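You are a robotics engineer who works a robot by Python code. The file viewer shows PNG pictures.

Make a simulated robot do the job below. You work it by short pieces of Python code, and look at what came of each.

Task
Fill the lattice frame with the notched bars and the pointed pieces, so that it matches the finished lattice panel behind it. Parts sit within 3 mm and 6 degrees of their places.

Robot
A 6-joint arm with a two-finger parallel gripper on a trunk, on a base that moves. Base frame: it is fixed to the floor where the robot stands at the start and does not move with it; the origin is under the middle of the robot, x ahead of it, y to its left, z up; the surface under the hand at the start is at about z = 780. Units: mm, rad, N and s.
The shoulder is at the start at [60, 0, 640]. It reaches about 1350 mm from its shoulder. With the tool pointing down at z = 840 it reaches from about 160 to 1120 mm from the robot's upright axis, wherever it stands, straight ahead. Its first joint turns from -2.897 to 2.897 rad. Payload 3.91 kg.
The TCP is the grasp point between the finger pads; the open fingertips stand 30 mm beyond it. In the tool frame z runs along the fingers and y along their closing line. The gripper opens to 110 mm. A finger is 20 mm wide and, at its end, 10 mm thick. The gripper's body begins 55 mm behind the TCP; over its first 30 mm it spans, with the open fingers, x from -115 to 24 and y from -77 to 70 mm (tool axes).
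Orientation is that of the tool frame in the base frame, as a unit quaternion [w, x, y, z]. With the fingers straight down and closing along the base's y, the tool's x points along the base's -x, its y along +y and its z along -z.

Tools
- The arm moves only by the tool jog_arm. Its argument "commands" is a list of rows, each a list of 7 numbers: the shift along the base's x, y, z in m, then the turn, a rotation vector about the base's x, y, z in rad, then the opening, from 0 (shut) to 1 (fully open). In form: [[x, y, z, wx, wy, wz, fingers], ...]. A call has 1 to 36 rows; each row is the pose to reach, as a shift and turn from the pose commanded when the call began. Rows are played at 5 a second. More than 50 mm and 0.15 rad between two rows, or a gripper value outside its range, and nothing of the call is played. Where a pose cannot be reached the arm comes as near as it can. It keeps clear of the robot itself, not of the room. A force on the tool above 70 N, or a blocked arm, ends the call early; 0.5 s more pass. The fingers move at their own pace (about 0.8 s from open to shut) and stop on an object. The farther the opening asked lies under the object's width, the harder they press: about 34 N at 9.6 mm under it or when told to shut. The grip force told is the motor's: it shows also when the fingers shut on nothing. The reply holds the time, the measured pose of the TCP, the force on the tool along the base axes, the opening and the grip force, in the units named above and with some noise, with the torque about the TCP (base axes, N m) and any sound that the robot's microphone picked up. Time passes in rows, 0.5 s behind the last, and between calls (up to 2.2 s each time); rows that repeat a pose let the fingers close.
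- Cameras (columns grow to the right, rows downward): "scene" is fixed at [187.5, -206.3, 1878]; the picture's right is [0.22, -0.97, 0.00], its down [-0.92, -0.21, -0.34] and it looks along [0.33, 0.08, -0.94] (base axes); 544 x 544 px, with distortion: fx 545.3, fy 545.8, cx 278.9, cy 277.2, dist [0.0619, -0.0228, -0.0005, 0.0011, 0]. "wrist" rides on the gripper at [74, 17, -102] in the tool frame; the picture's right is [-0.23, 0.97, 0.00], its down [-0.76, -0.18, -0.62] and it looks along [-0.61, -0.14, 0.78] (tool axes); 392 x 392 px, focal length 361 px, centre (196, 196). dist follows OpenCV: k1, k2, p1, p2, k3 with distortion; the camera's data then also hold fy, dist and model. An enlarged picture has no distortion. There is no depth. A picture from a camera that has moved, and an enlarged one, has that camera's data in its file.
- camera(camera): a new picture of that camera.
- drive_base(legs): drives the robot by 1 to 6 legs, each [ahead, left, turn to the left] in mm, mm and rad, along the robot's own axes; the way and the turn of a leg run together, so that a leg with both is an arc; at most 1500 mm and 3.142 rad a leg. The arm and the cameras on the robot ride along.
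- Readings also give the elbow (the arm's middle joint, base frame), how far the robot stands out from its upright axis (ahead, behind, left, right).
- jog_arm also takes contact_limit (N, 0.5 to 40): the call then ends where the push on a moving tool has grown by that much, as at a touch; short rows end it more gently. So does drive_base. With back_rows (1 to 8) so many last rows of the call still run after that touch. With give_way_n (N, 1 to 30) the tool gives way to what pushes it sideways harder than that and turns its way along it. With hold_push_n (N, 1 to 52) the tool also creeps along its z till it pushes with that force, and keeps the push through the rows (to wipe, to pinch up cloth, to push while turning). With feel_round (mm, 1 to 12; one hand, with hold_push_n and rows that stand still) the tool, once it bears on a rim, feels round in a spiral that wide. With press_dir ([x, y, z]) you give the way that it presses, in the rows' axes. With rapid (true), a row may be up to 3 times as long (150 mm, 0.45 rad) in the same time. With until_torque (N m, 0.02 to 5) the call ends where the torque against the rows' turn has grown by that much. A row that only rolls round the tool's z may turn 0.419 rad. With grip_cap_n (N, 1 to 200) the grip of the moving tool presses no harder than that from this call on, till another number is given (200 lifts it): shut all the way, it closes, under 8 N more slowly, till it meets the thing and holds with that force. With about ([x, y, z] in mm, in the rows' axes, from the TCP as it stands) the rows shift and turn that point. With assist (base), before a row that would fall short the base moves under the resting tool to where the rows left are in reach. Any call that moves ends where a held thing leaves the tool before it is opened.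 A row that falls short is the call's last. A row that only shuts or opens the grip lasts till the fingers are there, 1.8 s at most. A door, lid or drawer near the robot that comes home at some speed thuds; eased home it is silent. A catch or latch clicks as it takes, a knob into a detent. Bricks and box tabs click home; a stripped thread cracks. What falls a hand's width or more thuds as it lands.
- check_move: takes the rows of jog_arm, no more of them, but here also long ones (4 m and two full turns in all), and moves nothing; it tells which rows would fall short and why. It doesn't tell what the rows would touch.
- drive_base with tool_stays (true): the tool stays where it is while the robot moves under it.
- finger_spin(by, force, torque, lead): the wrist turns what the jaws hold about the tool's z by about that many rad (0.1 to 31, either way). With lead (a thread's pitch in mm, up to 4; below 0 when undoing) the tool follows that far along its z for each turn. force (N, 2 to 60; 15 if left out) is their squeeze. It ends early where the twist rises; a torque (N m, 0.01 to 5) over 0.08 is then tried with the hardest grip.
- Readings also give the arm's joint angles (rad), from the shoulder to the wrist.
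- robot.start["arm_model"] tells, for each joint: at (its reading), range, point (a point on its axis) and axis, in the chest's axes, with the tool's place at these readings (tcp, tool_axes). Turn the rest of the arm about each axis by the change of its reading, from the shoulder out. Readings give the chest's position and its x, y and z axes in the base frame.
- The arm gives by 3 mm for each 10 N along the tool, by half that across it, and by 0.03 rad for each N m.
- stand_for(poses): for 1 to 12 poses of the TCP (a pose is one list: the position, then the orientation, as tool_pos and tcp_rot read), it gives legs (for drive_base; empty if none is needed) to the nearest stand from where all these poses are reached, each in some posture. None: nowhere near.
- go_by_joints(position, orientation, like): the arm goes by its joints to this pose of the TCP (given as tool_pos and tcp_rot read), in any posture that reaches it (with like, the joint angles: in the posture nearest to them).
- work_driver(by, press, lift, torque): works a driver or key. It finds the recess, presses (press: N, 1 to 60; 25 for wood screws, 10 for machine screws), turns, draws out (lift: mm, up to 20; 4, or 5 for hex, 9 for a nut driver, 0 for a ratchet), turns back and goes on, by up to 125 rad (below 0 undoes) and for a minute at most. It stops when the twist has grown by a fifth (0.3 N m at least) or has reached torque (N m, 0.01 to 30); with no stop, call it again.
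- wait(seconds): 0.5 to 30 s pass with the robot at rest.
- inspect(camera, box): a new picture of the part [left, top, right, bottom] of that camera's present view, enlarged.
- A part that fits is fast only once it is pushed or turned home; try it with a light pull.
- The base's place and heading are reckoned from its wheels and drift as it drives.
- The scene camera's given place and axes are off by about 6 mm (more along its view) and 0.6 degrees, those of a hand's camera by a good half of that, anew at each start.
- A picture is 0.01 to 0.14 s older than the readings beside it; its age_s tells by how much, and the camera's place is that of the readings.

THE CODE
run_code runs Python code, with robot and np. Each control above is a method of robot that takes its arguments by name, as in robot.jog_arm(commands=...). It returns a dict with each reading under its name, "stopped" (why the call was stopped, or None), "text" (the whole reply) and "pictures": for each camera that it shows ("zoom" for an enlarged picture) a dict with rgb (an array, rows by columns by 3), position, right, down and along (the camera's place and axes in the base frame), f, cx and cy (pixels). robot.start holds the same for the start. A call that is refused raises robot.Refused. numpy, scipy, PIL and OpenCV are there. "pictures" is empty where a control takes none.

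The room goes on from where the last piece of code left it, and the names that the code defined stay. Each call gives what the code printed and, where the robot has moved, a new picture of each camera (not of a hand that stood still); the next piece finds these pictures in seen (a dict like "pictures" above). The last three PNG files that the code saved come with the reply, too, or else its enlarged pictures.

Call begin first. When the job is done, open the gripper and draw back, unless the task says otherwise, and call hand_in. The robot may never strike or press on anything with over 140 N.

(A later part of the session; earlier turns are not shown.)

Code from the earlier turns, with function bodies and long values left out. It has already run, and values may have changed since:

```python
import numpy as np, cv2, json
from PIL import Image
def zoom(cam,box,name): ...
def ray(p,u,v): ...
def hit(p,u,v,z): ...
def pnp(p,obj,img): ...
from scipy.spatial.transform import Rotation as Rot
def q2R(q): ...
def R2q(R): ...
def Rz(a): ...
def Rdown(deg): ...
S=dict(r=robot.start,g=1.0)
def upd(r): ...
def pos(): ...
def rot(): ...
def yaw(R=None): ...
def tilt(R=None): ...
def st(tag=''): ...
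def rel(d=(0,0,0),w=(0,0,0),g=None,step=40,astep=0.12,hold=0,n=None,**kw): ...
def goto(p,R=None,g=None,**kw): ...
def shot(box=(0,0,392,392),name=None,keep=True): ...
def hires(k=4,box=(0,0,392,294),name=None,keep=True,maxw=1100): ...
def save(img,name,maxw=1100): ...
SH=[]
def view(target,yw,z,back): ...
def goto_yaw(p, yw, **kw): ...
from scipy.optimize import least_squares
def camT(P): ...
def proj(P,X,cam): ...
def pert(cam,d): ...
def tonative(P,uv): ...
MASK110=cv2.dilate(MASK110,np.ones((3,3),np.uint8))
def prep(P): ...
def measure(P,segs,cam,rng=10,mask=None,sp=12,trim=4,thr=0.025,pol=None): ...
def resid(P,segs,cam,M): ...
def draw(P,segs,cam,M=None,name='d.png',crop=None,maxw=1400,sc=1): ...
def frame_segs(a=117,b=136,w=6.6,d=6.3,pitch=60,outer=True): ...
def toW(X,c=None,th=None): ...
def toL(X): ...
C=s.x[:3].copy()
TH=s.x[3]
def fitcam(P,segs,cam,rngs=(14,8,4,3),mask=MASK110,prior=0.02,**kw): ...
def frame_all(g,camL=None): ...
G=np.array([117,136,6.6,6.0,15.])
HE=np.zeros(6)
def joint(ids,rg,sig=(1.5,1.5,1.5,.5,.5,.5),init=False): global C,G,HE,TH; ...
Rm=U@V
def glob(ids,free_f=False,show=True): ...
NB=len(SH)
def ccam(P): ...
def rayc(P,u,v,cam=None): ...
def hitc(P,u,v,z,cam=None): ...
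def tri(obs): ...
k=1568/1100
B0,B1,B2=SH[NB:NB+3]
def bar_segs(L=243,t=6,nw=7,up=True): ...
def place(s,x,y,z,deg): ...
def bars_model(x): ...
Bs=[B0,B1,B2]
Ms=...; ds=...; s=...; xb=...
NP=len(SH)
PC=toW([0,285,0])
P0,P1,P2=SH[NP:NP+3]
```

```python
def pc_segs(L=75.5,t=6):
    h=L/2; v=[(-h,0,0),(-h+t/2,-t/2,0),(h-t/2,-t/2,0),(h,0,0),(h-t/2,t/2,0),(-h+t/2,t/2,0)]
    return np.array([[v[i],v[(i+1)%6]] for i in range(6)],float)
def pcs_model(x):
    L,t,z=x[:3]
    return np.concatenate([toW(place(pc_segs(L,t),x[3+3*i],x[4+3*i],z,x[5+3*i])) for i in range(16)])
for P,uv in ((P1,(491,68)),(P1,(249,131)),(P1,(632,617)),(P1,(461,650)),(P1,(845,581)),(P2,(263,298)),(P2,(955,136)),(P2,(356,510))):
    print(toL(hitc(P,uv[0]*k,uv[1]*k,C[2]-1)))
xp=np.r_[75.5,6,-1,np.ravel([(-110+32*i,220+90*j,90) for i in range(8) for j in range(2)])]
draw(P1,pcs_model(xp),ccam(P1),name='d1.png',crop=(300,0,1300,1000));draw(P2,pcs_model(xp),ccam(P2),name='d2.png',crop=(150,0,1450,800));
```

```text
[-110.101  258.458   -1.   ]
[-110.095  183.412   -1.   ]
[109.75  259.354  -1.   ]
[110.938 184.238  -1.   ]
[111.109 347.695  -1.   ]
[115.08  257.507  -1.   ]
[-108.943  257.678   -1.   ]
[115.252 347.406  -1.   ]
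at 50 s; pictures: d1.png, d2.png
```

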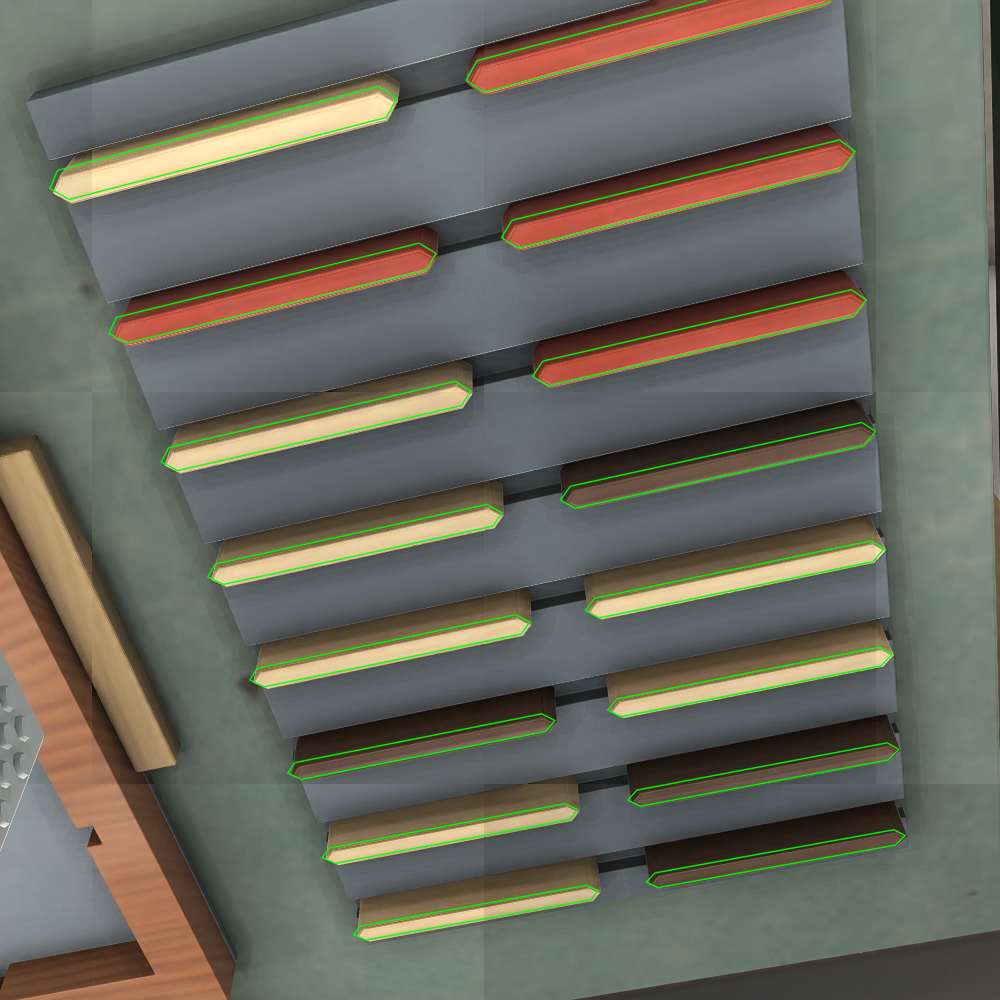

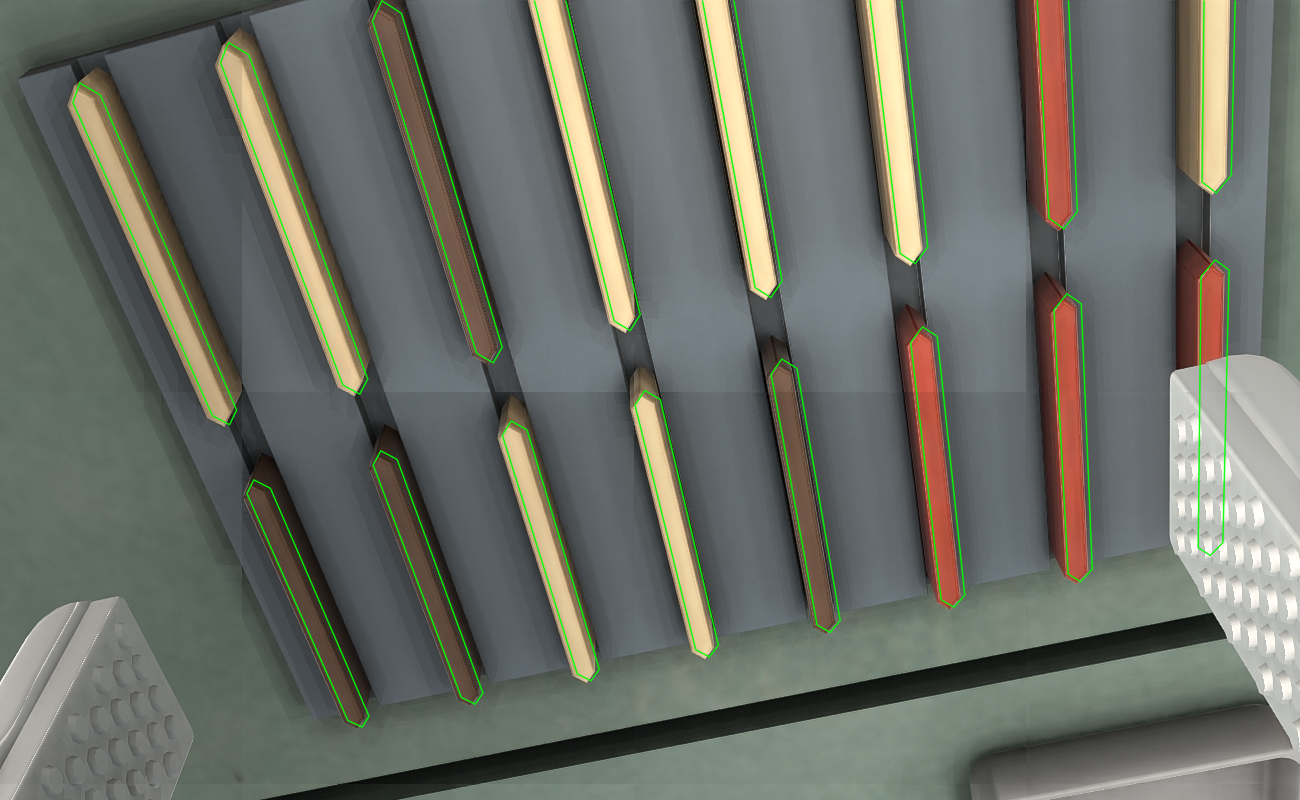

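```python
Ps=[P0,P1,P2]; ds=np.zeros(18); xp[3::3]+=0.8; xp[4::3]+=0.5
for rg in (6,5,4,3):
    Ms=[measure(P,pcs_model(xp),pert(ccam(P),ds[6*j:6*j+6]),rg,MASK110,trim=3) for j,P in enumerate(Ps)]
    x0=xp.copy()
    def f(x):
        m=pcs_model(x[:51]); sc=max(.4,rg/6)
        r=np.concatenate([resid(P,m,pert(ccam(P),x[51+6*j:57+6*j]),Ms[j]) for j,P in enumerate(Ps)])
        return np.r_[np.sign(r)*sc*np.sqrt(np.log1p((r/sc)**2)),x[51:]/np.tile([.7,.7,.7,.2,.2,.2],3),(x[:51]-x0)*.1]
    s=least_squares(f,np.r_[xp,ds],max_nfev=12); xp=s.x[:51]; ds=s.x[51:]
print(xp[:3]);print(xp[3:].reshape(8,6));print(ds.reshape(3,6),np.median(abs(s.fun)))
# reference panel from wrist views
def panel_segs(x):
    s=frame_segs(117,135,7,5); s=s[[i for i in range(len(s)) if i%14 in (0,1,2,3,13)]]
    R=Rot.from_rotvec([0,-np.radians(x[2]),0]).as_matrix()
    return toW((s+np.array([135,0,0]))@R.T+np.array([x[0],x[3],x[1]]))
xr=np.array([155,-5,75,0.])
draw(SH[6],panel_segs(xr),SH[6]['cam'],name='d1.png',crop=(0,0,700,1176));draw(SH[4],panel_segs(xr),SH[4]['cam'],name='d2.png',crop=(400,700,1500,1176));
for o in ([(SH[6],(54*1.568,28*1.568)),(B0,(326*k,664*k))],):
    X,e=tri([rayc(P,u,v) for P,(u,v) in o]); print(X,toL(X),e)
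print(toL(hitc(SH[6],54*1.568,28*1.568,C[2]-4)),toL(hitc(SH[6],329*1.568,598*1.568,C[2]-4)))
print('card',toL(hitc(B1,292*k,563*k,780)),toL(hitc(B2,845*k,582*k,780)))
zz=zoom('scene',[424,120,544,290],'z2.png')
```

```text
[75.001  5.525 -1.913]
[[-108.477  220.016   90.082 -108.601  310.509   90.15 ]
 [ -76.309  220.049   90.128  -76.434  310.538   90.117]
 [ -44.181  220.165   90.105  -44.273  310.554   90.113]
 [ -12.046  220.179   90.065  -12.097  310.588   90.1  ]
 [  20.35   220.19    90.06    20.251  310.642   90.032]
 [  52.58   220.227   90.071   52.401  310.696   90.046]
 [  84.615  220.226   90.064   84.548  310.6     90.187]
 [ 116.729  220.27    90.08   116.566  310.558   90.269]]
[[-0.748 -0.014  0.425  0.003 -0.012 -0.056]
 [ 0.27   0.442 -0.59  -0.068 -0.095  0.272]
 [-0.762 -0.255  0.289  0.031 -0.017 -0.222]] 0.17811344559618503
[ 749.184 -261.014  790.356] [ 156.853 -133.125   -7.158] [0.38, 0.38]
[ 155.781 -133.432   -4.   ] [155.197 131.566  -4.   ]
card [  63.746 -418.189  -17.514] [  66.482 -415.854  -17.514]
at 50 s; pictures: d1.png, d2.png, z2.png
```

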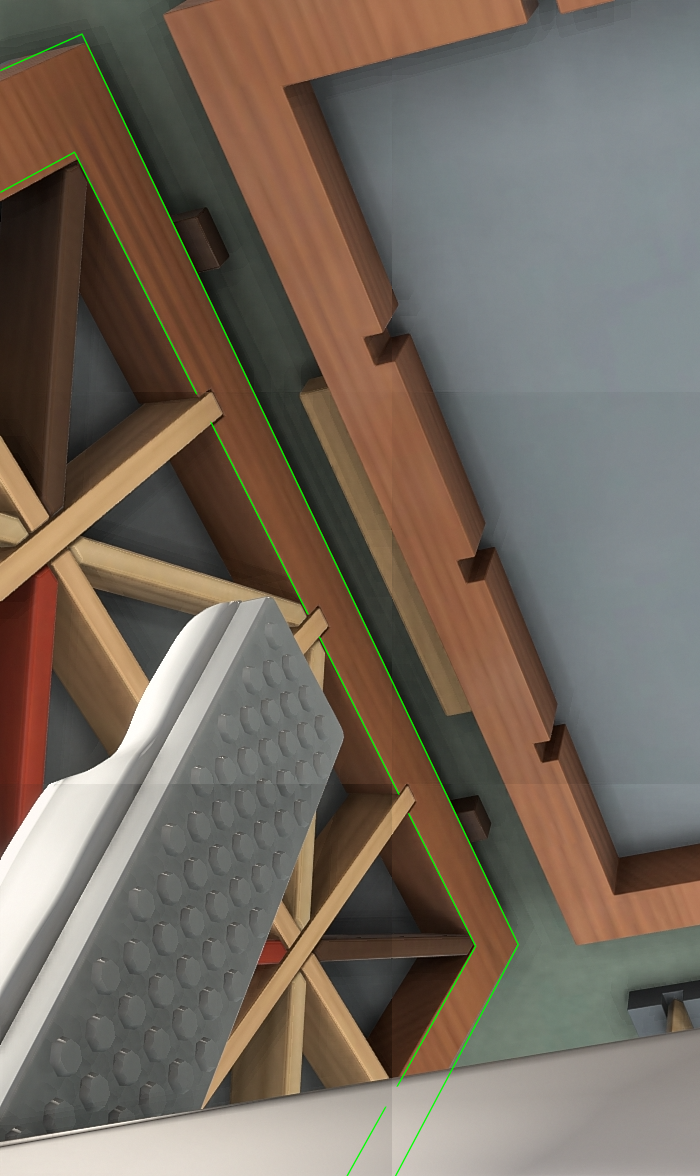

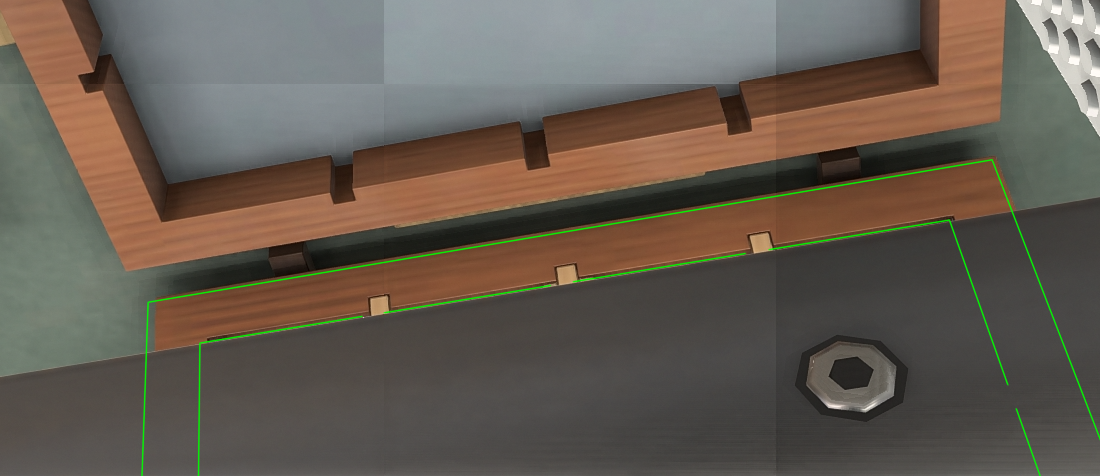

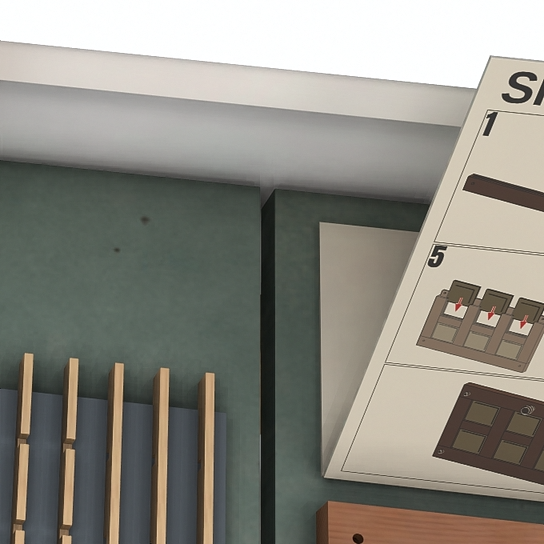

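```python
XP=xp.copy(); XB=xb.copy()
goto(toW([0,20,200]),Rdown(TH+90)); goto(toW([-60,50,110]),Rdown(TH+90),g=20/110,hold=4); st()
F20=hires(4,name='f1.png')
rel(g=0,hold=4); st()
F0=hires(4,name='f2.png')
```

```text
t 53.4 p [ 515.2 -102.4  907.7] yaw 95.75 tilt [ 0.008 -0.162] F [0.1, 0.1, -0.3] T [0.02, 0.0, -0.01] w 19.8 gf 0.1 stop None
 t 54.8 p [ 515.9 -101.5  907. ] yaw 95.75 tilt [ 0.008 -0.162] F [0.1, -0.1, -0.1] T [-0.01, -0.01, 0.01] w 0.0 gf 26.2 stop None
at 55 s; pictures: scene, wrist, f1.png, f2.png
```

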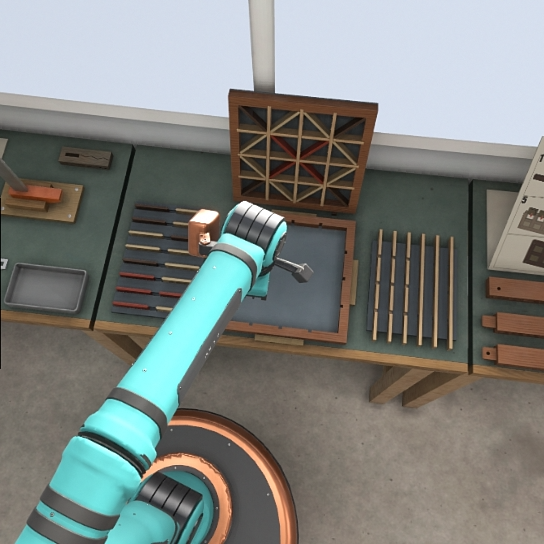

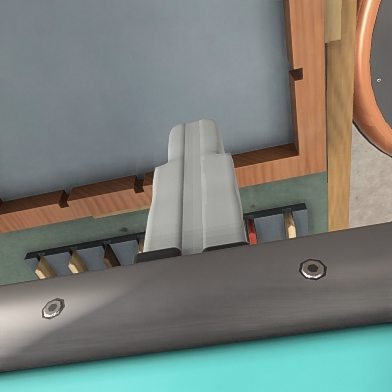

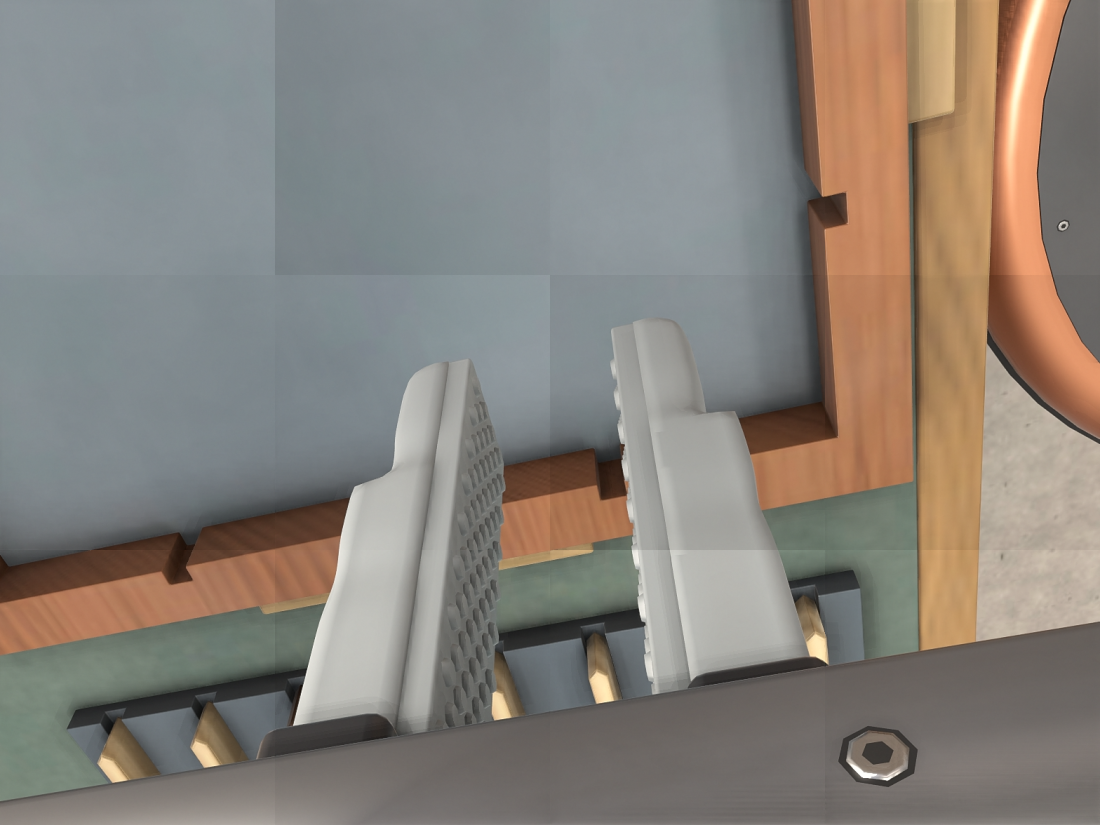

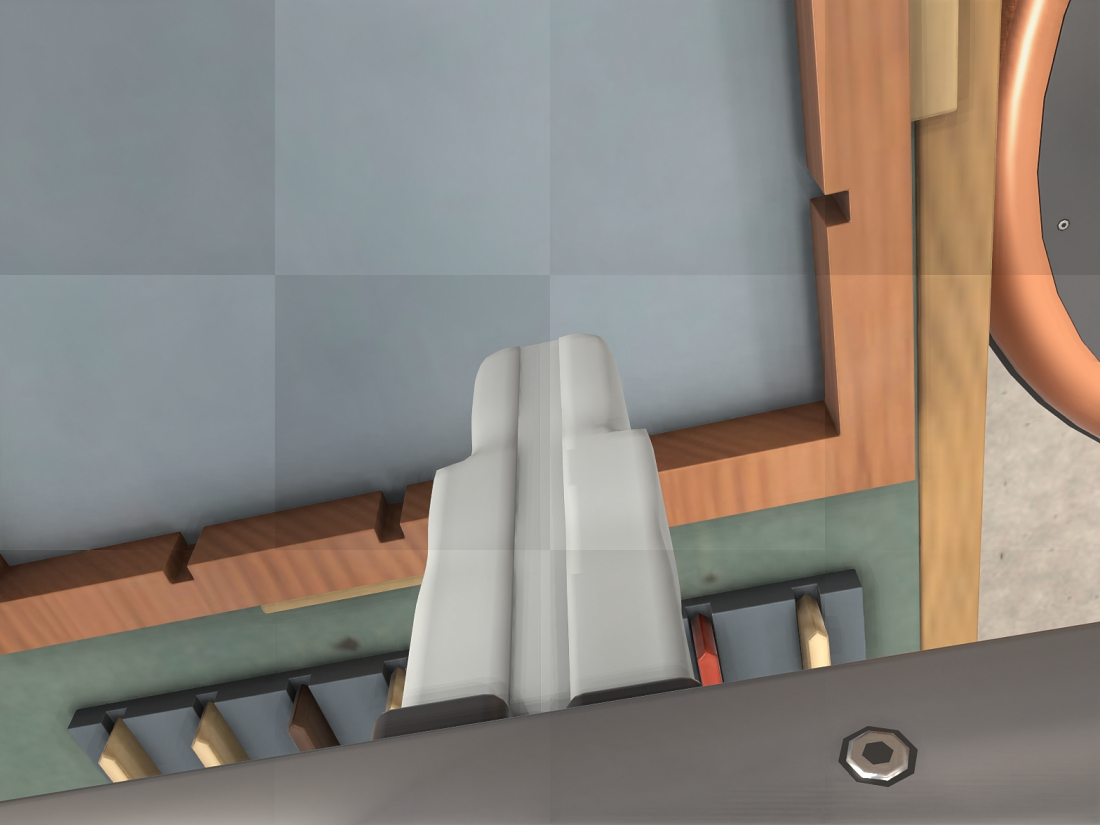

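```python
Rct=Rm@Rot.from_rotvec(HE[3:]/200).as_matrix(); tct=np.array([77.3,17.1,-102.5])
CT=(Rct,tct)
obs=[(55,-1,(190,419)),(55,1,(927,260)),(9.9,-1,(469,359)),(9.9,1,(611,328)),(0,1,(539,342))]
def f(x): return np.concatenate([proj(F0,[x[0],x[1]+s*(h+x[3]*(h>0)),x[2]],CT)-np.array(uv)*k for h,s,uv in obs])
s=least_squares(f,[10,0,30,0]); print(s.x,s.fun)
def f(x): return np.concatenate([proj(F0,[x[0],x[1]+s*(h+.3),x[2]],CT)-np.array(uv)*k for h,s,uv in [(55,-1,(241,516)),(55,1,(927,385)),(9.9,-1,(504,451))]])
s=least_squares(f,[-10,0,30]); print(s.x,s.fun)
NAT=dict(f=360.93,cx=196,cy=196)
def fmask(w):
    m=np.zeros((392,392),np.uint8)
    for sg in(-1,1):
        for (z0,z1,t0,t1,xw) in((31,6,10.5,12,11),(13,-60,17,19,12)):
            X=np.array([(x,sg*(w/2+y),z) for x in(-xw,xw) for z,tt in((z0,t0),(z1,t1)) for y in(-1,tt)])
            cv2.fillConvexPoly(m,cv2.convexHull(np.round(proj(NAT,X,CT)).astype(np.int32)),1)
    cv2.fillPoly(m,[np.array([(0,283),(392,219),(392,392),(0,392)])],1)
    return m
im=F20['rgb'].copy(); m=cv2.resize(fmask(19.8),(1568,1568),interpolation=cv2.INTER_NEAREST)[:1176]; im[m>0]=im[m>0]*0.6+np.array([100,0,0]); save(im,'d1.png',700)
def toolpose(cam): 
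    R=cam[0]@Rct.T; return R,cam[1]-R@tct
def locate(P,extra=None,rngs=(10,6,4,3),mask=None,cam0=None,prior=0.02):
    cam0=ccam(P) if cam0 is None else cam0
    segs=toW(frame_all(G,toL(cam0[1])))
    if extra is not None: segs=np.concatenate([segs,extra])
    cam,M,r=fitcam(P,segs,cam0,rngs=rngs,mask=fmask(P['w']) if mask is None else mask,prior=prior)
    P['cam']=cam;P['M']=M;P['segs']=segs;P['res']=r
    return cam
def rep(P):
    R,t=toolpose(P['cam']); R2,t2=toolpose(ccam(P))
    print('vis',t,'%.3f'%yaw(R),tilt(R),'| rep cam',t2,'%.3f'%yaw(R2),tilt(R2),'| tcp',P['tp'],len(P['M']),'%.2f'%np.median(abs(P['res'])))
for P in (F20,F0): locate(P); rep(P)
for i in range(2):
    upd(robot.wait(seconds=1)); P=hires(3,keep=False); locate(P); rep(P)
for d in [(0,0,0),(.3,0,0),(.3,0,0),(.3,0,0),(-.3,0,0),(-.3,0,0),(0,.3,0),(0,.3,0),(0,-.3,0)]:
    rel(d,hold=2); P=hires(3,keep=False); locate(P); print(d,end=' '); rep(P)
```

```text
[ 9.868  0.769 33.732  0.902] [-0.246  0.765 -0.674 -1.551  0.171 -0.511  0.172 -0.455  0.601  1.872]
[-8.473  0.882 32.703] [  0.666  -1.662  -1.968 -12.536   1.442  14.871]
vis [ 515.551 -102.073  906.599] 95.744 [-0.09  -0.261] | rep cam [ 515.711 -102.862  907.049] 95.791 [-0.198 -0.231] | tcp [ 515.2 -102.4  907.7] 244 0.08
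vis [ 515.113 -102.233  907.003] 96.049 [-0.578 -0.284] | rep cam [ 514.915 -102.691  907.056] 95.803 [-0.3   -0.136] | tcp [ 515.9 -101.5  907. ] 218 0.14
Traceback (most recent call last):
  File "code23", line 33, in <module>
    upd(robot.wait(seconds=1)); P=hires(3,keep=False); locate(P); rep(P)
                                  ~~~~~^^^^^^^^^^^^^^
  File "code7", line 12, in hires
    p=robot.inspect(camera='wrist',box=[l+i*ts,t+j*ts,l+(i+1)*ts,t+(j+1)*ts])['pictures']['zoom']
      ~~~~~~~~~~~~~^^^^^^^^^^^^^^^^^^^^^^^^^^^^^^^^^^^^^^^^^^^^^^^^^^^^^^^^^^
Refused: -128 is not a number from 0 to 392
at 56 s; pictures: scene, wrist, d1.png
```

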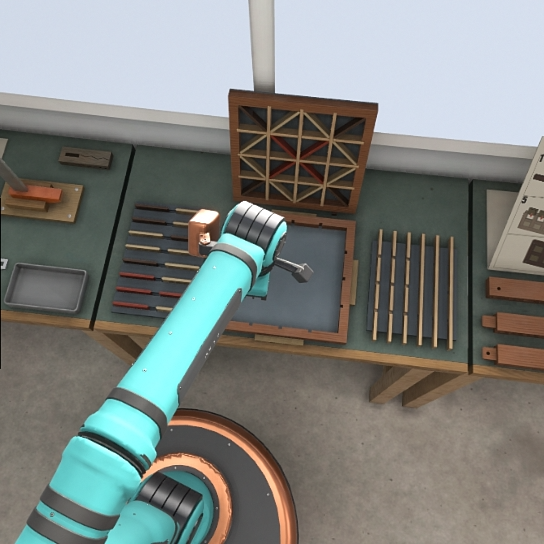

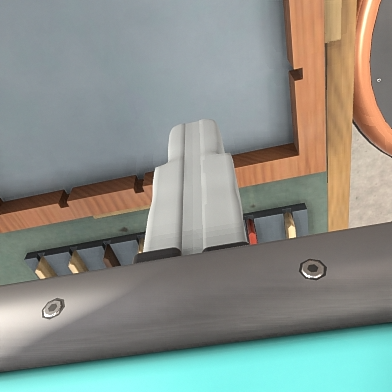

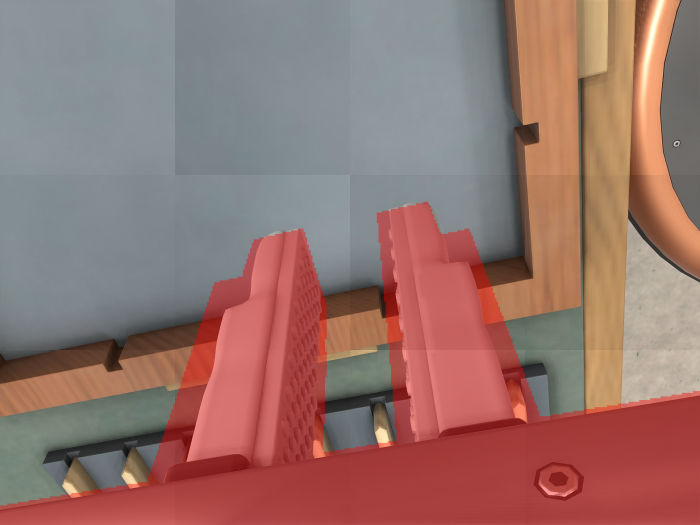

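```python
def fmask(w):
    m=np.zeros((392,392),np.uint8)
    for sg in(-1,1):
        for (z0,z1,t0,t1,xw) in((35,6,11,12.5,11),(12,-60,16,18,11.5)):
            X=np.array([(x+.7,.8+sg*(w/2+y),z) for x in(-xw,xw) for z,tt in((z0,t0),(z1,t1)) for y in(-.3,tt)])
            cv2.fillConvexPoly(m,cv2.convexHull(np.round(proj(NAT,X,CT)).astype(np.int32)),1)
    cv2.fillPoly(m,[np.array([(0,283),(392,219),(392,392),(0,392)])],1)
    return m
for i in range(2):
    upd(robot.wait(seconds=1)); P=hires(4,keep=False); locate(P); rep(P)
for d in [(0,0,0),(.3,0,0),(.3,0,0),(.3,0,0),(-.3,0,0),(-.3,0,0),(0,.3,0),(0,.3,0),(0,-.3,0)]:
    rel(d,hold=2); P=hires(4,keep=False); locate(P); print(d,end=' '); rep(P)
draw(P,P['segs'],P['cam'],P['M'],'d1.png');
```

```text
vis [ 514.977 -102.168  906.963] 96.007 [-0.518 -0.294] | rep cam [ 514.915 -102.691  907.056] 95.803 [-0.3   -0.136] | tcp [ 515.9 -101.5  907. ] 221 0.14
vis [ 515.063 -102.218  906.993] 96.035 [-0.556 -0.285] | rep cam [ 514.911 -102.69   907.056] 95.806 [-0.3   -0.136] | tcp [ 515.9 -101.5  907. ] 221 0.15
(0, 0, 0) vis [ 514.968 -102.173  906.96 ] 96.005 [-0.517 -0.289] | rep cam [ 514.821 -102.691  907.056] 95.799 [-0.299 -0.136] | tcp [ 515.8 -101.5  907. ] 220 0.13
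(0.3, 0, 0) vis [ 514.965 -102.657  907.982] 96.032 [-0.549 -0.29 ] | rep cam [ 514.974 -104.198  907.609] 95.763 [-0.296 -0.249] | tcp [ 515.5 -103.   907.5] 221 0.14
(0.3, 0, 0) vis [ 516.745 -101.399  907.349] 95.733 [-0.149 -0.242] | rep cam [ 516.42  -102.324  907.298] 95.724 [-0.13  -0.203] | tcp [ 515.4 -100.7  907.7] 280 0.06
(0.3, 0, 0) vis [ 516.703 -101.448  907.383] 95.736 [-0.142 -0.232] | rep cam [ 516.338 -102.41   907.309] 95.727 [-0.118 -0.196] | tcp [ 515.3 -100.7  907.8] 279 0.06
(-0.3, 0, 0) vis [ 516.698 -101.444  907.388] 95.732 [-0.138 -0.233] | rep cam [ 516.344 -102.411  907.309] 95.723 [-0.118 -0.196] | tcp [ 515.3 -100.7  907.8] 280 0.06
(-0.3, 0, 0) vis [ 516.595 -101.918  908.341] 95.734 [-0.136 -0.224] | rep cam [ 516.503 -103.046  909.152] 95.750 [-0.12  -0.162] | tcp [ 514.6 -102.2  909.2] 284 0.06
(0, 0.3, 0) vis [ 516.62  -101.893  908.344] 95.739 [-0.143 -0.227] | rep cam [ 516.488 -103.049  909.149] 95.755 [-0.126 -0.164] | tcp [ 514.6 -102.2  909.2] 284 0.06
(0, 0.3, 0) vis [ 516.312 -101.279  908.293] 95.740 [-0.144 -0.243] | rep cam [ 516.983 -100.832  908.615] 95.772 [-0.228 -0.1  ] | tcp [ 515.8 -100.4  908.7] 282 0.06
(0, -0.3, 0) vis [ 516.313 -101.305  908.268] 95.740 [-0.151 -0.243] | rep cam [ 516.972 -100.824  908.62 ] 95.772 [-0.235 -0.096] | tcp [ 515.8 -100.5  908.6] 282 0.06
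at 64 s; pictures: scene, wrist, d1.png
```

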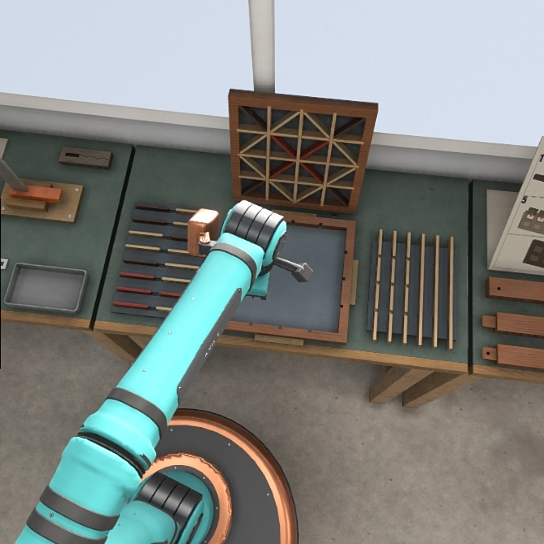

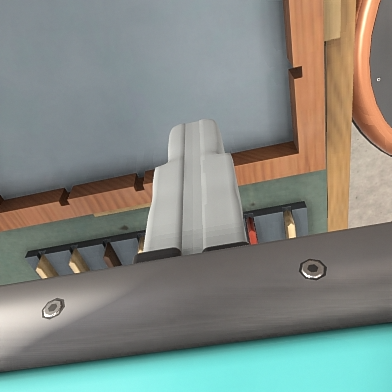

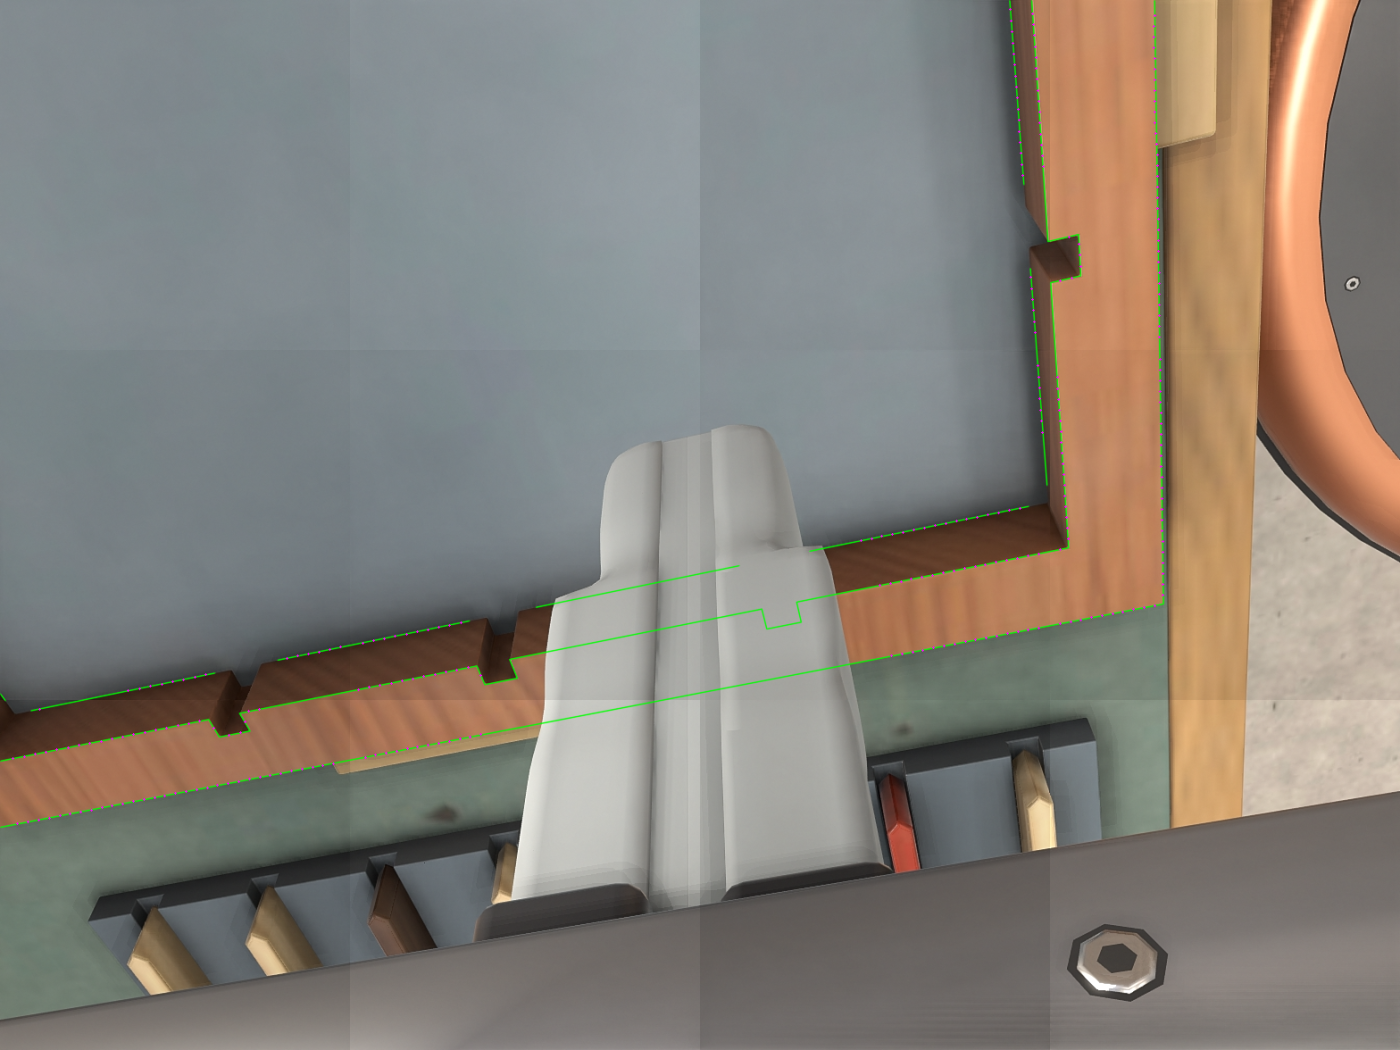

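```python
last=P['cam']; LOG=[]
def track():
    global last
    P=hires(2,keep=False); locate(P,cam0=last,rngs=(7,4,2.5,2)); last=P['cam']
    R,t=toolpose(last); return P,R,t
P,Rv0,tv0=track(); tp0=pos(); tc0=toolpose(ccam(P))[1]; cum=np.zeros(3)
for d in [(.5,0,0)]*6+[(-.5,0,0)]*6+[(0,.5,0)]*6+[(0,-.5,0)]*6+[(0,0,-.5)]*5+[(0,0,.5)]*5:
    rel(d,hold=2); cum+=d; P,R,t=track()
    print(cum,'vis',(t-tv0).round(2),np.degrees(Rot.from_matrix(R@Rv0.T).as_rotvec()).round(2),'tcp',(pos()-tp0).round(1),'cam',(toolpose(ccam(P))[1]-tc0).round(1),S['r']['joint angles'],'%.2f'%np.median(abs(P['res'])))
```

```text
[0.5 0.  0. ] vis [ 0.85 -0.22 -0.2 ] [ 0.02 -0.01 -0.01] tcp [ 0.  -2.3 -0.1] cam [-0.5 -1.8  1.3] [0.218, -0.197, 0.0, 2.065, -0.003, 1.274, -1.888] 0.05
[1. 0. 0.] vis [ 1.65 -0.88 -0.48] [ 0.03 -0.03 -0.03] tcp [ 1.4 -1.3 -0.7] cam [-0.3 -2.1 -1.1] [0.218, -0.195, 0.0, 2.065, -0.003, 1.274, -1.888] 0.05
[1.5 0.  0. ] vis [ 1.64 -0.84 -0.36] [ 0.01 -0.03 -0.02] tcp [ 1.3 -1.3 -0.6] cam [-0.4 -2.1 -1. ] [0.218, -0.195, 0.0, 2.065, -0.003, 1.274, -1.888] 0.06
[2. 0. 0.] vis [ 1.64 -0.84 -0.37] [ 0.01 -0.03 -0.02] tcp [ 1.3 -1.3 -0.7] cam [-0.4 -2.1 -1. ] [0.218, -0.195, 0.0, 2.065, -0.003, 1.274, -1.888] 0.06
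[2.5 0.  0. ] vis [ 2.2  -0.11 -0.66] [ 0.08 -0.06 -0.05] tcp [ 1.3 -2.7 -1.1] cam [ 2.1 -0.1 -0.9] [0.216, -0.195, 0.0, 2.063, -0.003, 1.272, -1.887] 0.06
[3. 0. 0.] vis [ 3.29 -0.39 -0.7 ] [ 0.08  0.   -0.01] tcp [ 2.3 -1.5 -1.2] cam [ 2.7 -1.5 -0.1] [0.216, -0.194, 0.0, 2.061, -0.003, 1.272, -1.887] 0.05
[2.5 0.  0. ] vis [ 3.16 -0.36 -0.65] [ 0.07 -0.03 -0.03] tcp [ 2.3 -1.5 -1.1] cam [ 2.6 -1.5 -0. ] [0.216, -0.194, 0.0, 2.061, -0.003, 1.272, -1.887] 0.04
[2. 0. 0.] vis [ 1.9   0.03 -0.64] [ 0.04 -0.03 -0.02] tcp [ 1.4 -0.6 -1.2] cam [ 1.1 -0.5 -0.7] [0.216, -0.195, 0.0, 2.065, -0.003, 1.272, -1.887] 0.05
[1.5 0.  0. ] vis [ 0.78 -0.62  0.4 ] [ 0.02 -0.04 -0.02] tcp [ 0.4 -1.7  1.1] cam [-0.  -1.3 -0. ] [0.218, -0.197, 0.0, 2.065, -0.003, 1.274, -1.89] 0.05
[1. 0. 0.] vis [ 0.83 -0.6   0.29] [ 0.02 -0.02 -0.02] tcp [ 0.5 -1.7  1. ] cam [ 0.  -1.2 -0.2] [0.218, -0.197, 0.0, 2.065, -0.003, 1.274, -1.888] 0.05
[0.5 0.  0. ] vis [-0.49 -0.25  0.4 ] [-0.01 -0.03 -0.01] tcp [-0.4 -1.7 -0.2] cam [-1.3 -1.5  0.3] [0.218, -0.201, 0.0, 2.066, -0.003, 1.276, -1.888] 0.06
[0. 0. 0.] vis [-0.38 -0.72  0.29] [-0.   -0.02 -0.02] tcp [-0.2 -2.1 -0.2] cam [-1.2 -1.9  0.3] [0.22, -0.201, 0.0, 2.066, -0.003, 1.276, -1.89] 0.05
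[0.  0.5 0. ] vis [-0.37 -0.71  0.3 ] [-0.   -0.02 -0.01] tcp [-0.2 -2.1 -0.2] cam [-1.2 -1.9  0.3] [0.22, -0.201, 0.0, 2.066, -0.003, 1.276, -1.89] 0.05
[0. 1. 0.] vis [0.31 0.08 0.19] [ 0.01 -0.02 -0.01] tcp [ 1.3 -0.8  1. ] cam [ 0.9 -2.2  0.1] [0.218, -0.199, 0.0, 2.065, -0.003, 1.274, -1.888] 0.05
[0.  1.5 0. ] vis [0.02 0.67 0.2 ] [-0.01 -0.01 -0.  ] tcp [-0.4 -0.5  0.8] cam [-1.4 -0.8  0.5] [0.216, -0.199, 0.0, 2.066, -0.003, 1.274, -1.887] 0.05
[0. 2. 0.] vis [0.65 1.46 0.05] [ 0.01 -0.02 -0.02] tcp [0.3 1.3 0.2] cam [-0.5 -0.2 -0.2] [0.215, -0.199, 0.0, 2.065, -0.003, 1.274, -1.885] 0.05
[0.  2.5 0. ] vis [ 0.32  2.03 -0.01] [ 0.02 -0.03 -0.02] tcp [ 0.8  1.9 -0.8] cam [-0.2  1.3  0.7] [0.213, -0.199, 0.0, 2.066, -0.003, 1.274, -1.883] 0.05
[0. 3. 0.] vis [-0.03  2.61 -0.07] [ 0.02 -0.04 -0.02] tcp [0.4 2.  0.3] cam [-0.3  1.6 -0.5] [0.213, -0.201, 0.0, 2.066, -0.003, 1.274, -1.883] 0.05
[0.  2.5 0. ] vis [-0.11  1.98 -0.11] [ 0.01 -0.02 -0.01] tcp [ 0.1  0.8 -1.5] cam [-0.5  1.4 -0. ] [0.215, -0.201, 0.0, 2.066, -0.003, 1.274, -1.885] 0.05
[0. 2. 0.] vis [-0.22  1.42 -0.15] [ 0.   -0.01 -0.  ] tcp [ 0.   0.3 -1.6] cam [-0.6  1.  -0.1] [0.215, -0.201, 0.0, 2.066, -0.003, 1.274, -1.885] 0.05
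[0.  1.5 0. ] vis [-0.21  1.45 -0.13] [-0.01 -0.   -0.  ] tcp [ 0.   0.3 -1.6] cam [-0.6  1.  -0.1] [0.215, -0.201, 0.0, 2.066, -0.003, 1.274, -1.885] 0.06
[0. 1. 0.] vis [-0.21  1.44 -0.14] [-0.01 -0.    0.  ] tcp [ 0.   0.3 -1.6] cam [-0.6  1.  -0.1] [0.215, -0.201, 0.0, 2.066, -0.003, 1.274, -1.885] 0.06
[0.  0.5 0. ] vis [-0.08  0.   -0.22] [-0.01  0.    0.  ] tcp [ 0.5 -0.8 -0.3] cam [-1.  -2.2 -0.2] [0.218, -0.199, 0.0, 2.066, -0.003, 1.274, -1.888] 0.06
[0. 0. 0.] vis [-0.18 -0.47 -0.3 ] [ 0. -0.  0.] tcp [ 0.4 -1.2 -0.4] cam [-1.1 -2.6 -0.2] [0.218, -0.199, 0.0, 2.066, -0.003, 1.274, -1.89] 0.06
[ 0.   0.  -0.5] vis [-0.18 -0.41 -0.29] [-0. -0.  0.] tcp [ 0.4 -1.2 -0.3] cam [-1.1 -2.6 -0.2] [0.218, -0.199, 0.0, 2.066, -0.003, 1.274, -1.888] 0.06
[ 0.  0. -1.] vis [-0.28 -0.86 -1.37] [-0.01 -0.   -0.  ] tcp [-1.2 -2.8 -1.8] cam [-1.7 -2.5 -2.1] [0.22, -0.199, 0.0, 2.068, -0.003, 1.272, -1.89] 0.05
[ 0.   0.  -1.5] vis [-0.62 -0.31 -1.45] [ 0.01 -0.01 -0.01] tcp [-1.1 -0.9 -2.6] cam [-1.3 -2.1 -1.5] [0.218, -0.201, 0.0, 2.07, -0.003, 1.272, -1.888] 0.05
[ 0.  0. -2.] vis [-0.59 -0.34 -1.46] [ 0.01 -0.    0.  ] tcp [-1.1 -0.9 -2.6] cam [-1.4 -2.2 -1.6] [0.218, -0.199, 0.0, 2.07, -0.003, 1.272, -1.888] 0.05
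[ 0.   0.  -2.5] vis [-0.68 -0.73 -2.47] [-0.02 -0.    0.  ] tcp [-1.2 -2.2 -2.4] cam [-2.8 -2.5 -2.6] [0.22, -0.199, 0.0, 2.072, -0.003, 1.271, -1.89] 0.05
[ 0.  0. -2.] vis [-0.69 -0.7  -2.45] [-0.03 -0.01 -0.  ] tcp [-1.2 -2.1 -2.3] cam [-2.8 -2.5 -2.6] [0.22, -0.199, 0.0, 2.072, -0.003, 1.271, -1.89] 0.06
[ 0.   0.  -1.5] vis [-1.03 -0.13 -1.52] [-0.02 -0.02 -0.01] tcp [-0.9 -0.8 -2.3] cam [-1.8 -0.7 -1.6] [0.218, -0.201, 0.0, 2.07, -0.003, 1.272, -1.888] 0.06
[ 0.  0. -1.] vis [-0.13 -0.41 -0.68] [ 0.   -0.   -0.01] tcp [-1.2  0.6 -1.2] cam [-1.4 -2.  -0.9] [0.218, -0.199, 0.0, 2.068, -0.003, 1.272, -1.89] 0.06
[ 0.   0.  -0.5] vis [ 0.25 -0.01 -0.02] [ 0.01 -0.02 -0.02] tcp [-0.2  0.2  0.3] cam [-0.1 -1.4 -0.9] [0.218, -0.199, 0.0, 2.066, -0.003, 1.274, -1.888] 0.05
[0. 0. 0.] vis [ 0.72  0.25 -0.29] [ 0.01 -0.01 -0.02] tcp [0.3 0.6 0. ] cam [ 0.4 -1.  -1.2] [0.216, -0.199, 0.0, 2.065, -0.003, 1.274, -1.887] 0.05
at 88 s; pictures: scene, wrist, 562_zoom.png, 563_zoom.png, 564_zoom.png
```

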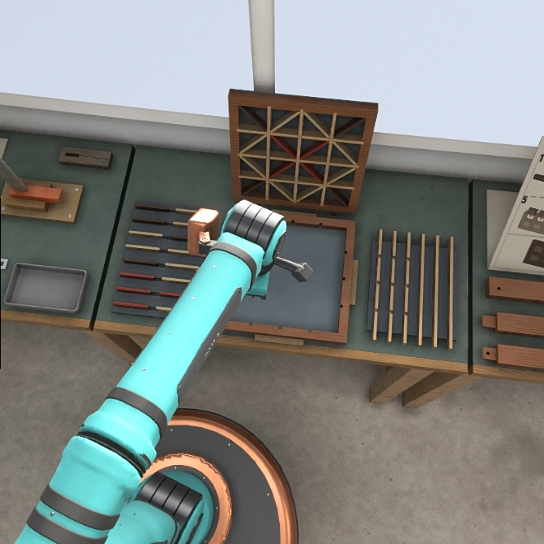

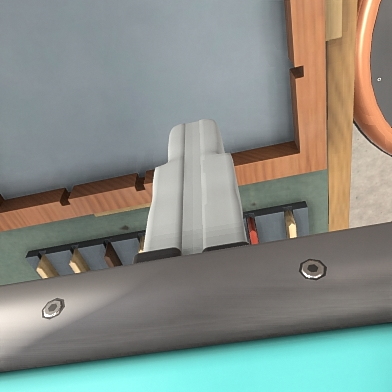

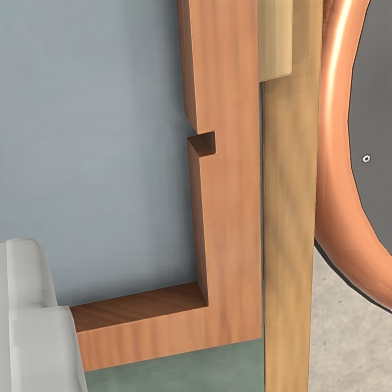

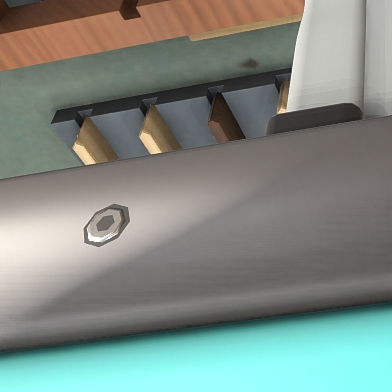

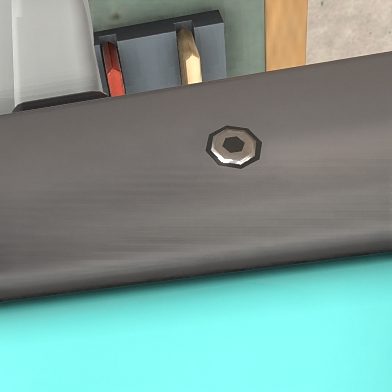

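```python
def camdiff(cam,c0):
    return np.r_[c0[0].T@(cam[1]-c0[1]),Rot.from_matrix(c0[0].T@cam[0]).as_rotvec()*200]
def fitcam2(P,segs,c0,rngs=(12,8,5,3),mask=None,pw=(.5,1.5),start=None,**kw):
    W=np.repeat(pw,3); best=None
    d=np.zeros(6) if start is None else camdiff(start,c0)
    for rg in rngs:
        M=measure(P,segs,pert(c0,d),rg,mask,**kw); sc=max(.4,rg/6)
        def f(d):
            r=resid(P,segs,pert(c0,d),M); return np.r_[np.sign(r)*sc*np.sqrt(np.log1p((r/sc)**2)),W*d]
        d=least_squares(f,d,max_nfev=25).x
    cam=pert(c0,d); r=resid(P,segs,cam,M)
    P['cam']=cam;P['M']=M;P['segs']=segs;P['res']=r;P['dd']=d
    return cam
ZT=33.0; GC=np.array([0.7,0.8])   # fingertip z and grasp centre in my tool frame
BARS={i:XB[4+3*i:7+3*i].copy() for i in range(6)}
def rack_segs(ids):
    return np.concatenate([toW(place(bar_segs(243.1,5.72,7.25,i<3),BARS[i][0],BARS[i][1],XB[3],BARS[i][2])) for i in ids])
def tool_target(xl,yl,ztip,yawl):
    R=Rdown(TH+yawl); return R,toW([xl,yl,ztip])-R@np.array([*GC,ZT])
def tipL(cam):
    R,t=toolpose(cam); return toL(t+R@np.array([*GC,ZT])),(yaw(R)-TH+180)%360-180,tilt(R)
def move_to(Rt,tt,cam=None,**kw):
    R,t=toolpose(cam if cam is not None else ccam(robot.camera(camera='wrist')['pictures']['wrist']))
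    return rel(tt-t,Rot.from_matrix(Rt@R.T).as_rotvec(),**kw)
def tiny():
    Image.fromarray(np.zeros((8,8,3),np.uint8)).save('t.png')
def info(P):
    p,y,tl=tipL(P['cam']); print('tip',p.round(2),'yaw %.3f'%y,'tilt',tl.round(2),'n',len(P['M']),'med %.2f'%np.median(abs(P['res'])),'in %.2f'%np.mean(abs(P['res'])<.8),'dd',P['dd'].round(1))
OFFB=-22
Rt,tt=tool_target(BARS[0][0]+OFFB,BARS[0][1],70,BARS[0][2])
move_to(Rt,tt,g=18/110,hold=2); st()
Rt,tt=tool_target(BARS[0][0]+OFFB,BARS[0][1],20,BARS[0][2])
move_to(Rt,tt,hold=2); st()
P=hires(4); segs=np.concatenate([rack_segs(range(6)),toW(frame_segs(*G[:4]))])
fitcam2(P,segs,ccam(P),rngs=(20,12,8,5,3),mask=fmask(P['w'])); info(P); draw(P,segs,P['cam'],P['M'],'d1.png',maxw=1100);
```

```text
t 91.6 p [ 576.8 -336.9  901.3] yaw 5.62 tilt [-0.103 -0.234] F [0.2, 0.9, 0.4] T [-0.02, 0.01, 0.01] w 18.1 gf 0.2 stop None
 t 92.8 p [ 579.3 -336.1  852.7] yaw 5.62 tilt [ 0.24  -0.218] F [0.8, 0.2, 0.1] T [-0.02, 0.02, 0.01] w 18.1 gf 0.0 stop None
tip [ -19.89 -190.13   20.56] yaw -0.132 tilt [ 0.05 -0.41] n 621 med 0.30 in 0.84 dd [ 1.3 -0.8  0.7  0.4 -0.8 -0.6]
at 93 s; pictures: scene, wrist, d1.png
```

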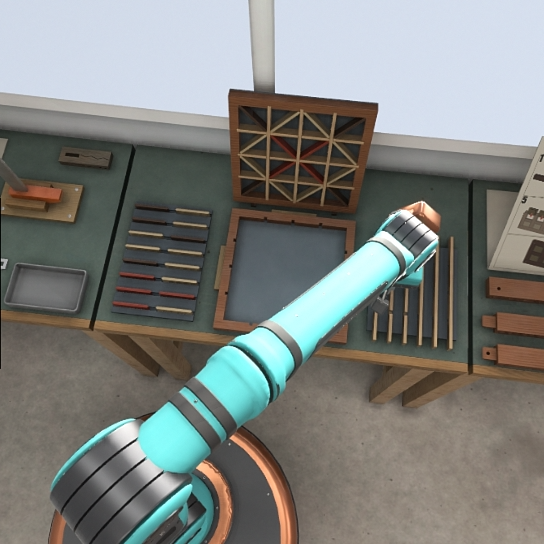

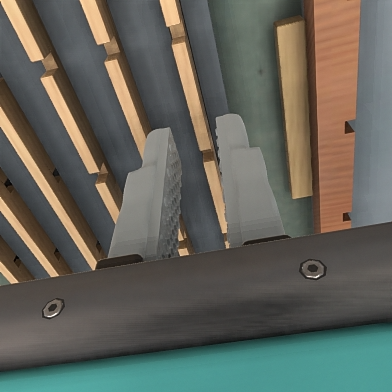

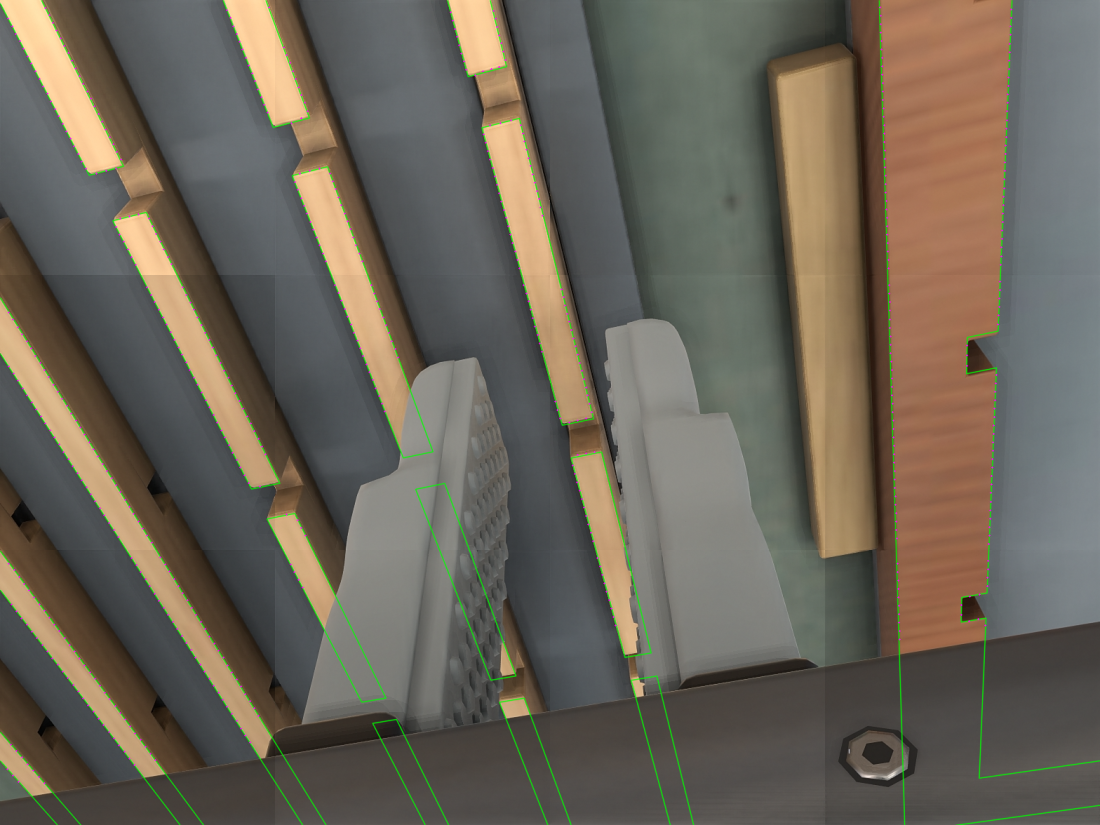

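```python
OFFB=-20
def look_rack(ids,k=4,rngs=(20,12,8,5,3),keep=False):
    P=hires(k,keep=keep); fitcam2(P,rack_segs(ids),ccam(P),rngs=rngs,mask=fmask(P['w'])); info(P); return P
fitcam2(P,rack_segs(range(6)),ccam(P),rngs=(20,12,8,5,3),mask=fmask(P['w'])); info(P)
Rt,tt=tool_target(BARS[0][0]+OFFB,BARS[0][1],4,BARS[0][2])
move_to(Rt,tt,P['cam'],hold=2); P=look_rack(range(6))
Rt,tt=tool_target(BARS[0][0]+OFFB,BARS[0][1],-9,BARS[0][2])
move_to(Rt,tt,P['cam'],hold=2,contact_limit=5); st(); P=look_rack(range(6))
draw(P,P['segs'],P['cam'],None,'d1.png',maxw=1100);
```

```text
tip [ -20.07 -190.1    21.14] yaw -0.074 tilt [ 0.18 -0.13] n 477 med 0.14 in 0.95 dd [ 0.6 -0.8  0.1  0.1  0.1 -0.2]
tip [ -19.18 -188.96    4.56] yaw 0.411 tilt [-0.03  0.04] n 430 med 0.16 in 0.88 dd [ 0.5 -0.9  0.2 -0.2 -0.1 -0.1]
 t 94.7 p [ 581.  -335.5  823. ] yaw 5.62 tilt [-0.114 -0.006] F [-0.4, 0.2, -0.7] T [-0.01, -0.01, 0.01] w 18.1 gf 0.0 stop None
tip [ -19.41 -190.54   -8.9 ] yaw -0.097 tilt [-0.08  0.11] n 393 med 0.20 in 0.82 dd [ 0.3 -0.8  0.2 -0.2  0.2 -0.1]
at 95 s; pictures: scene, wrist, d1.png
```

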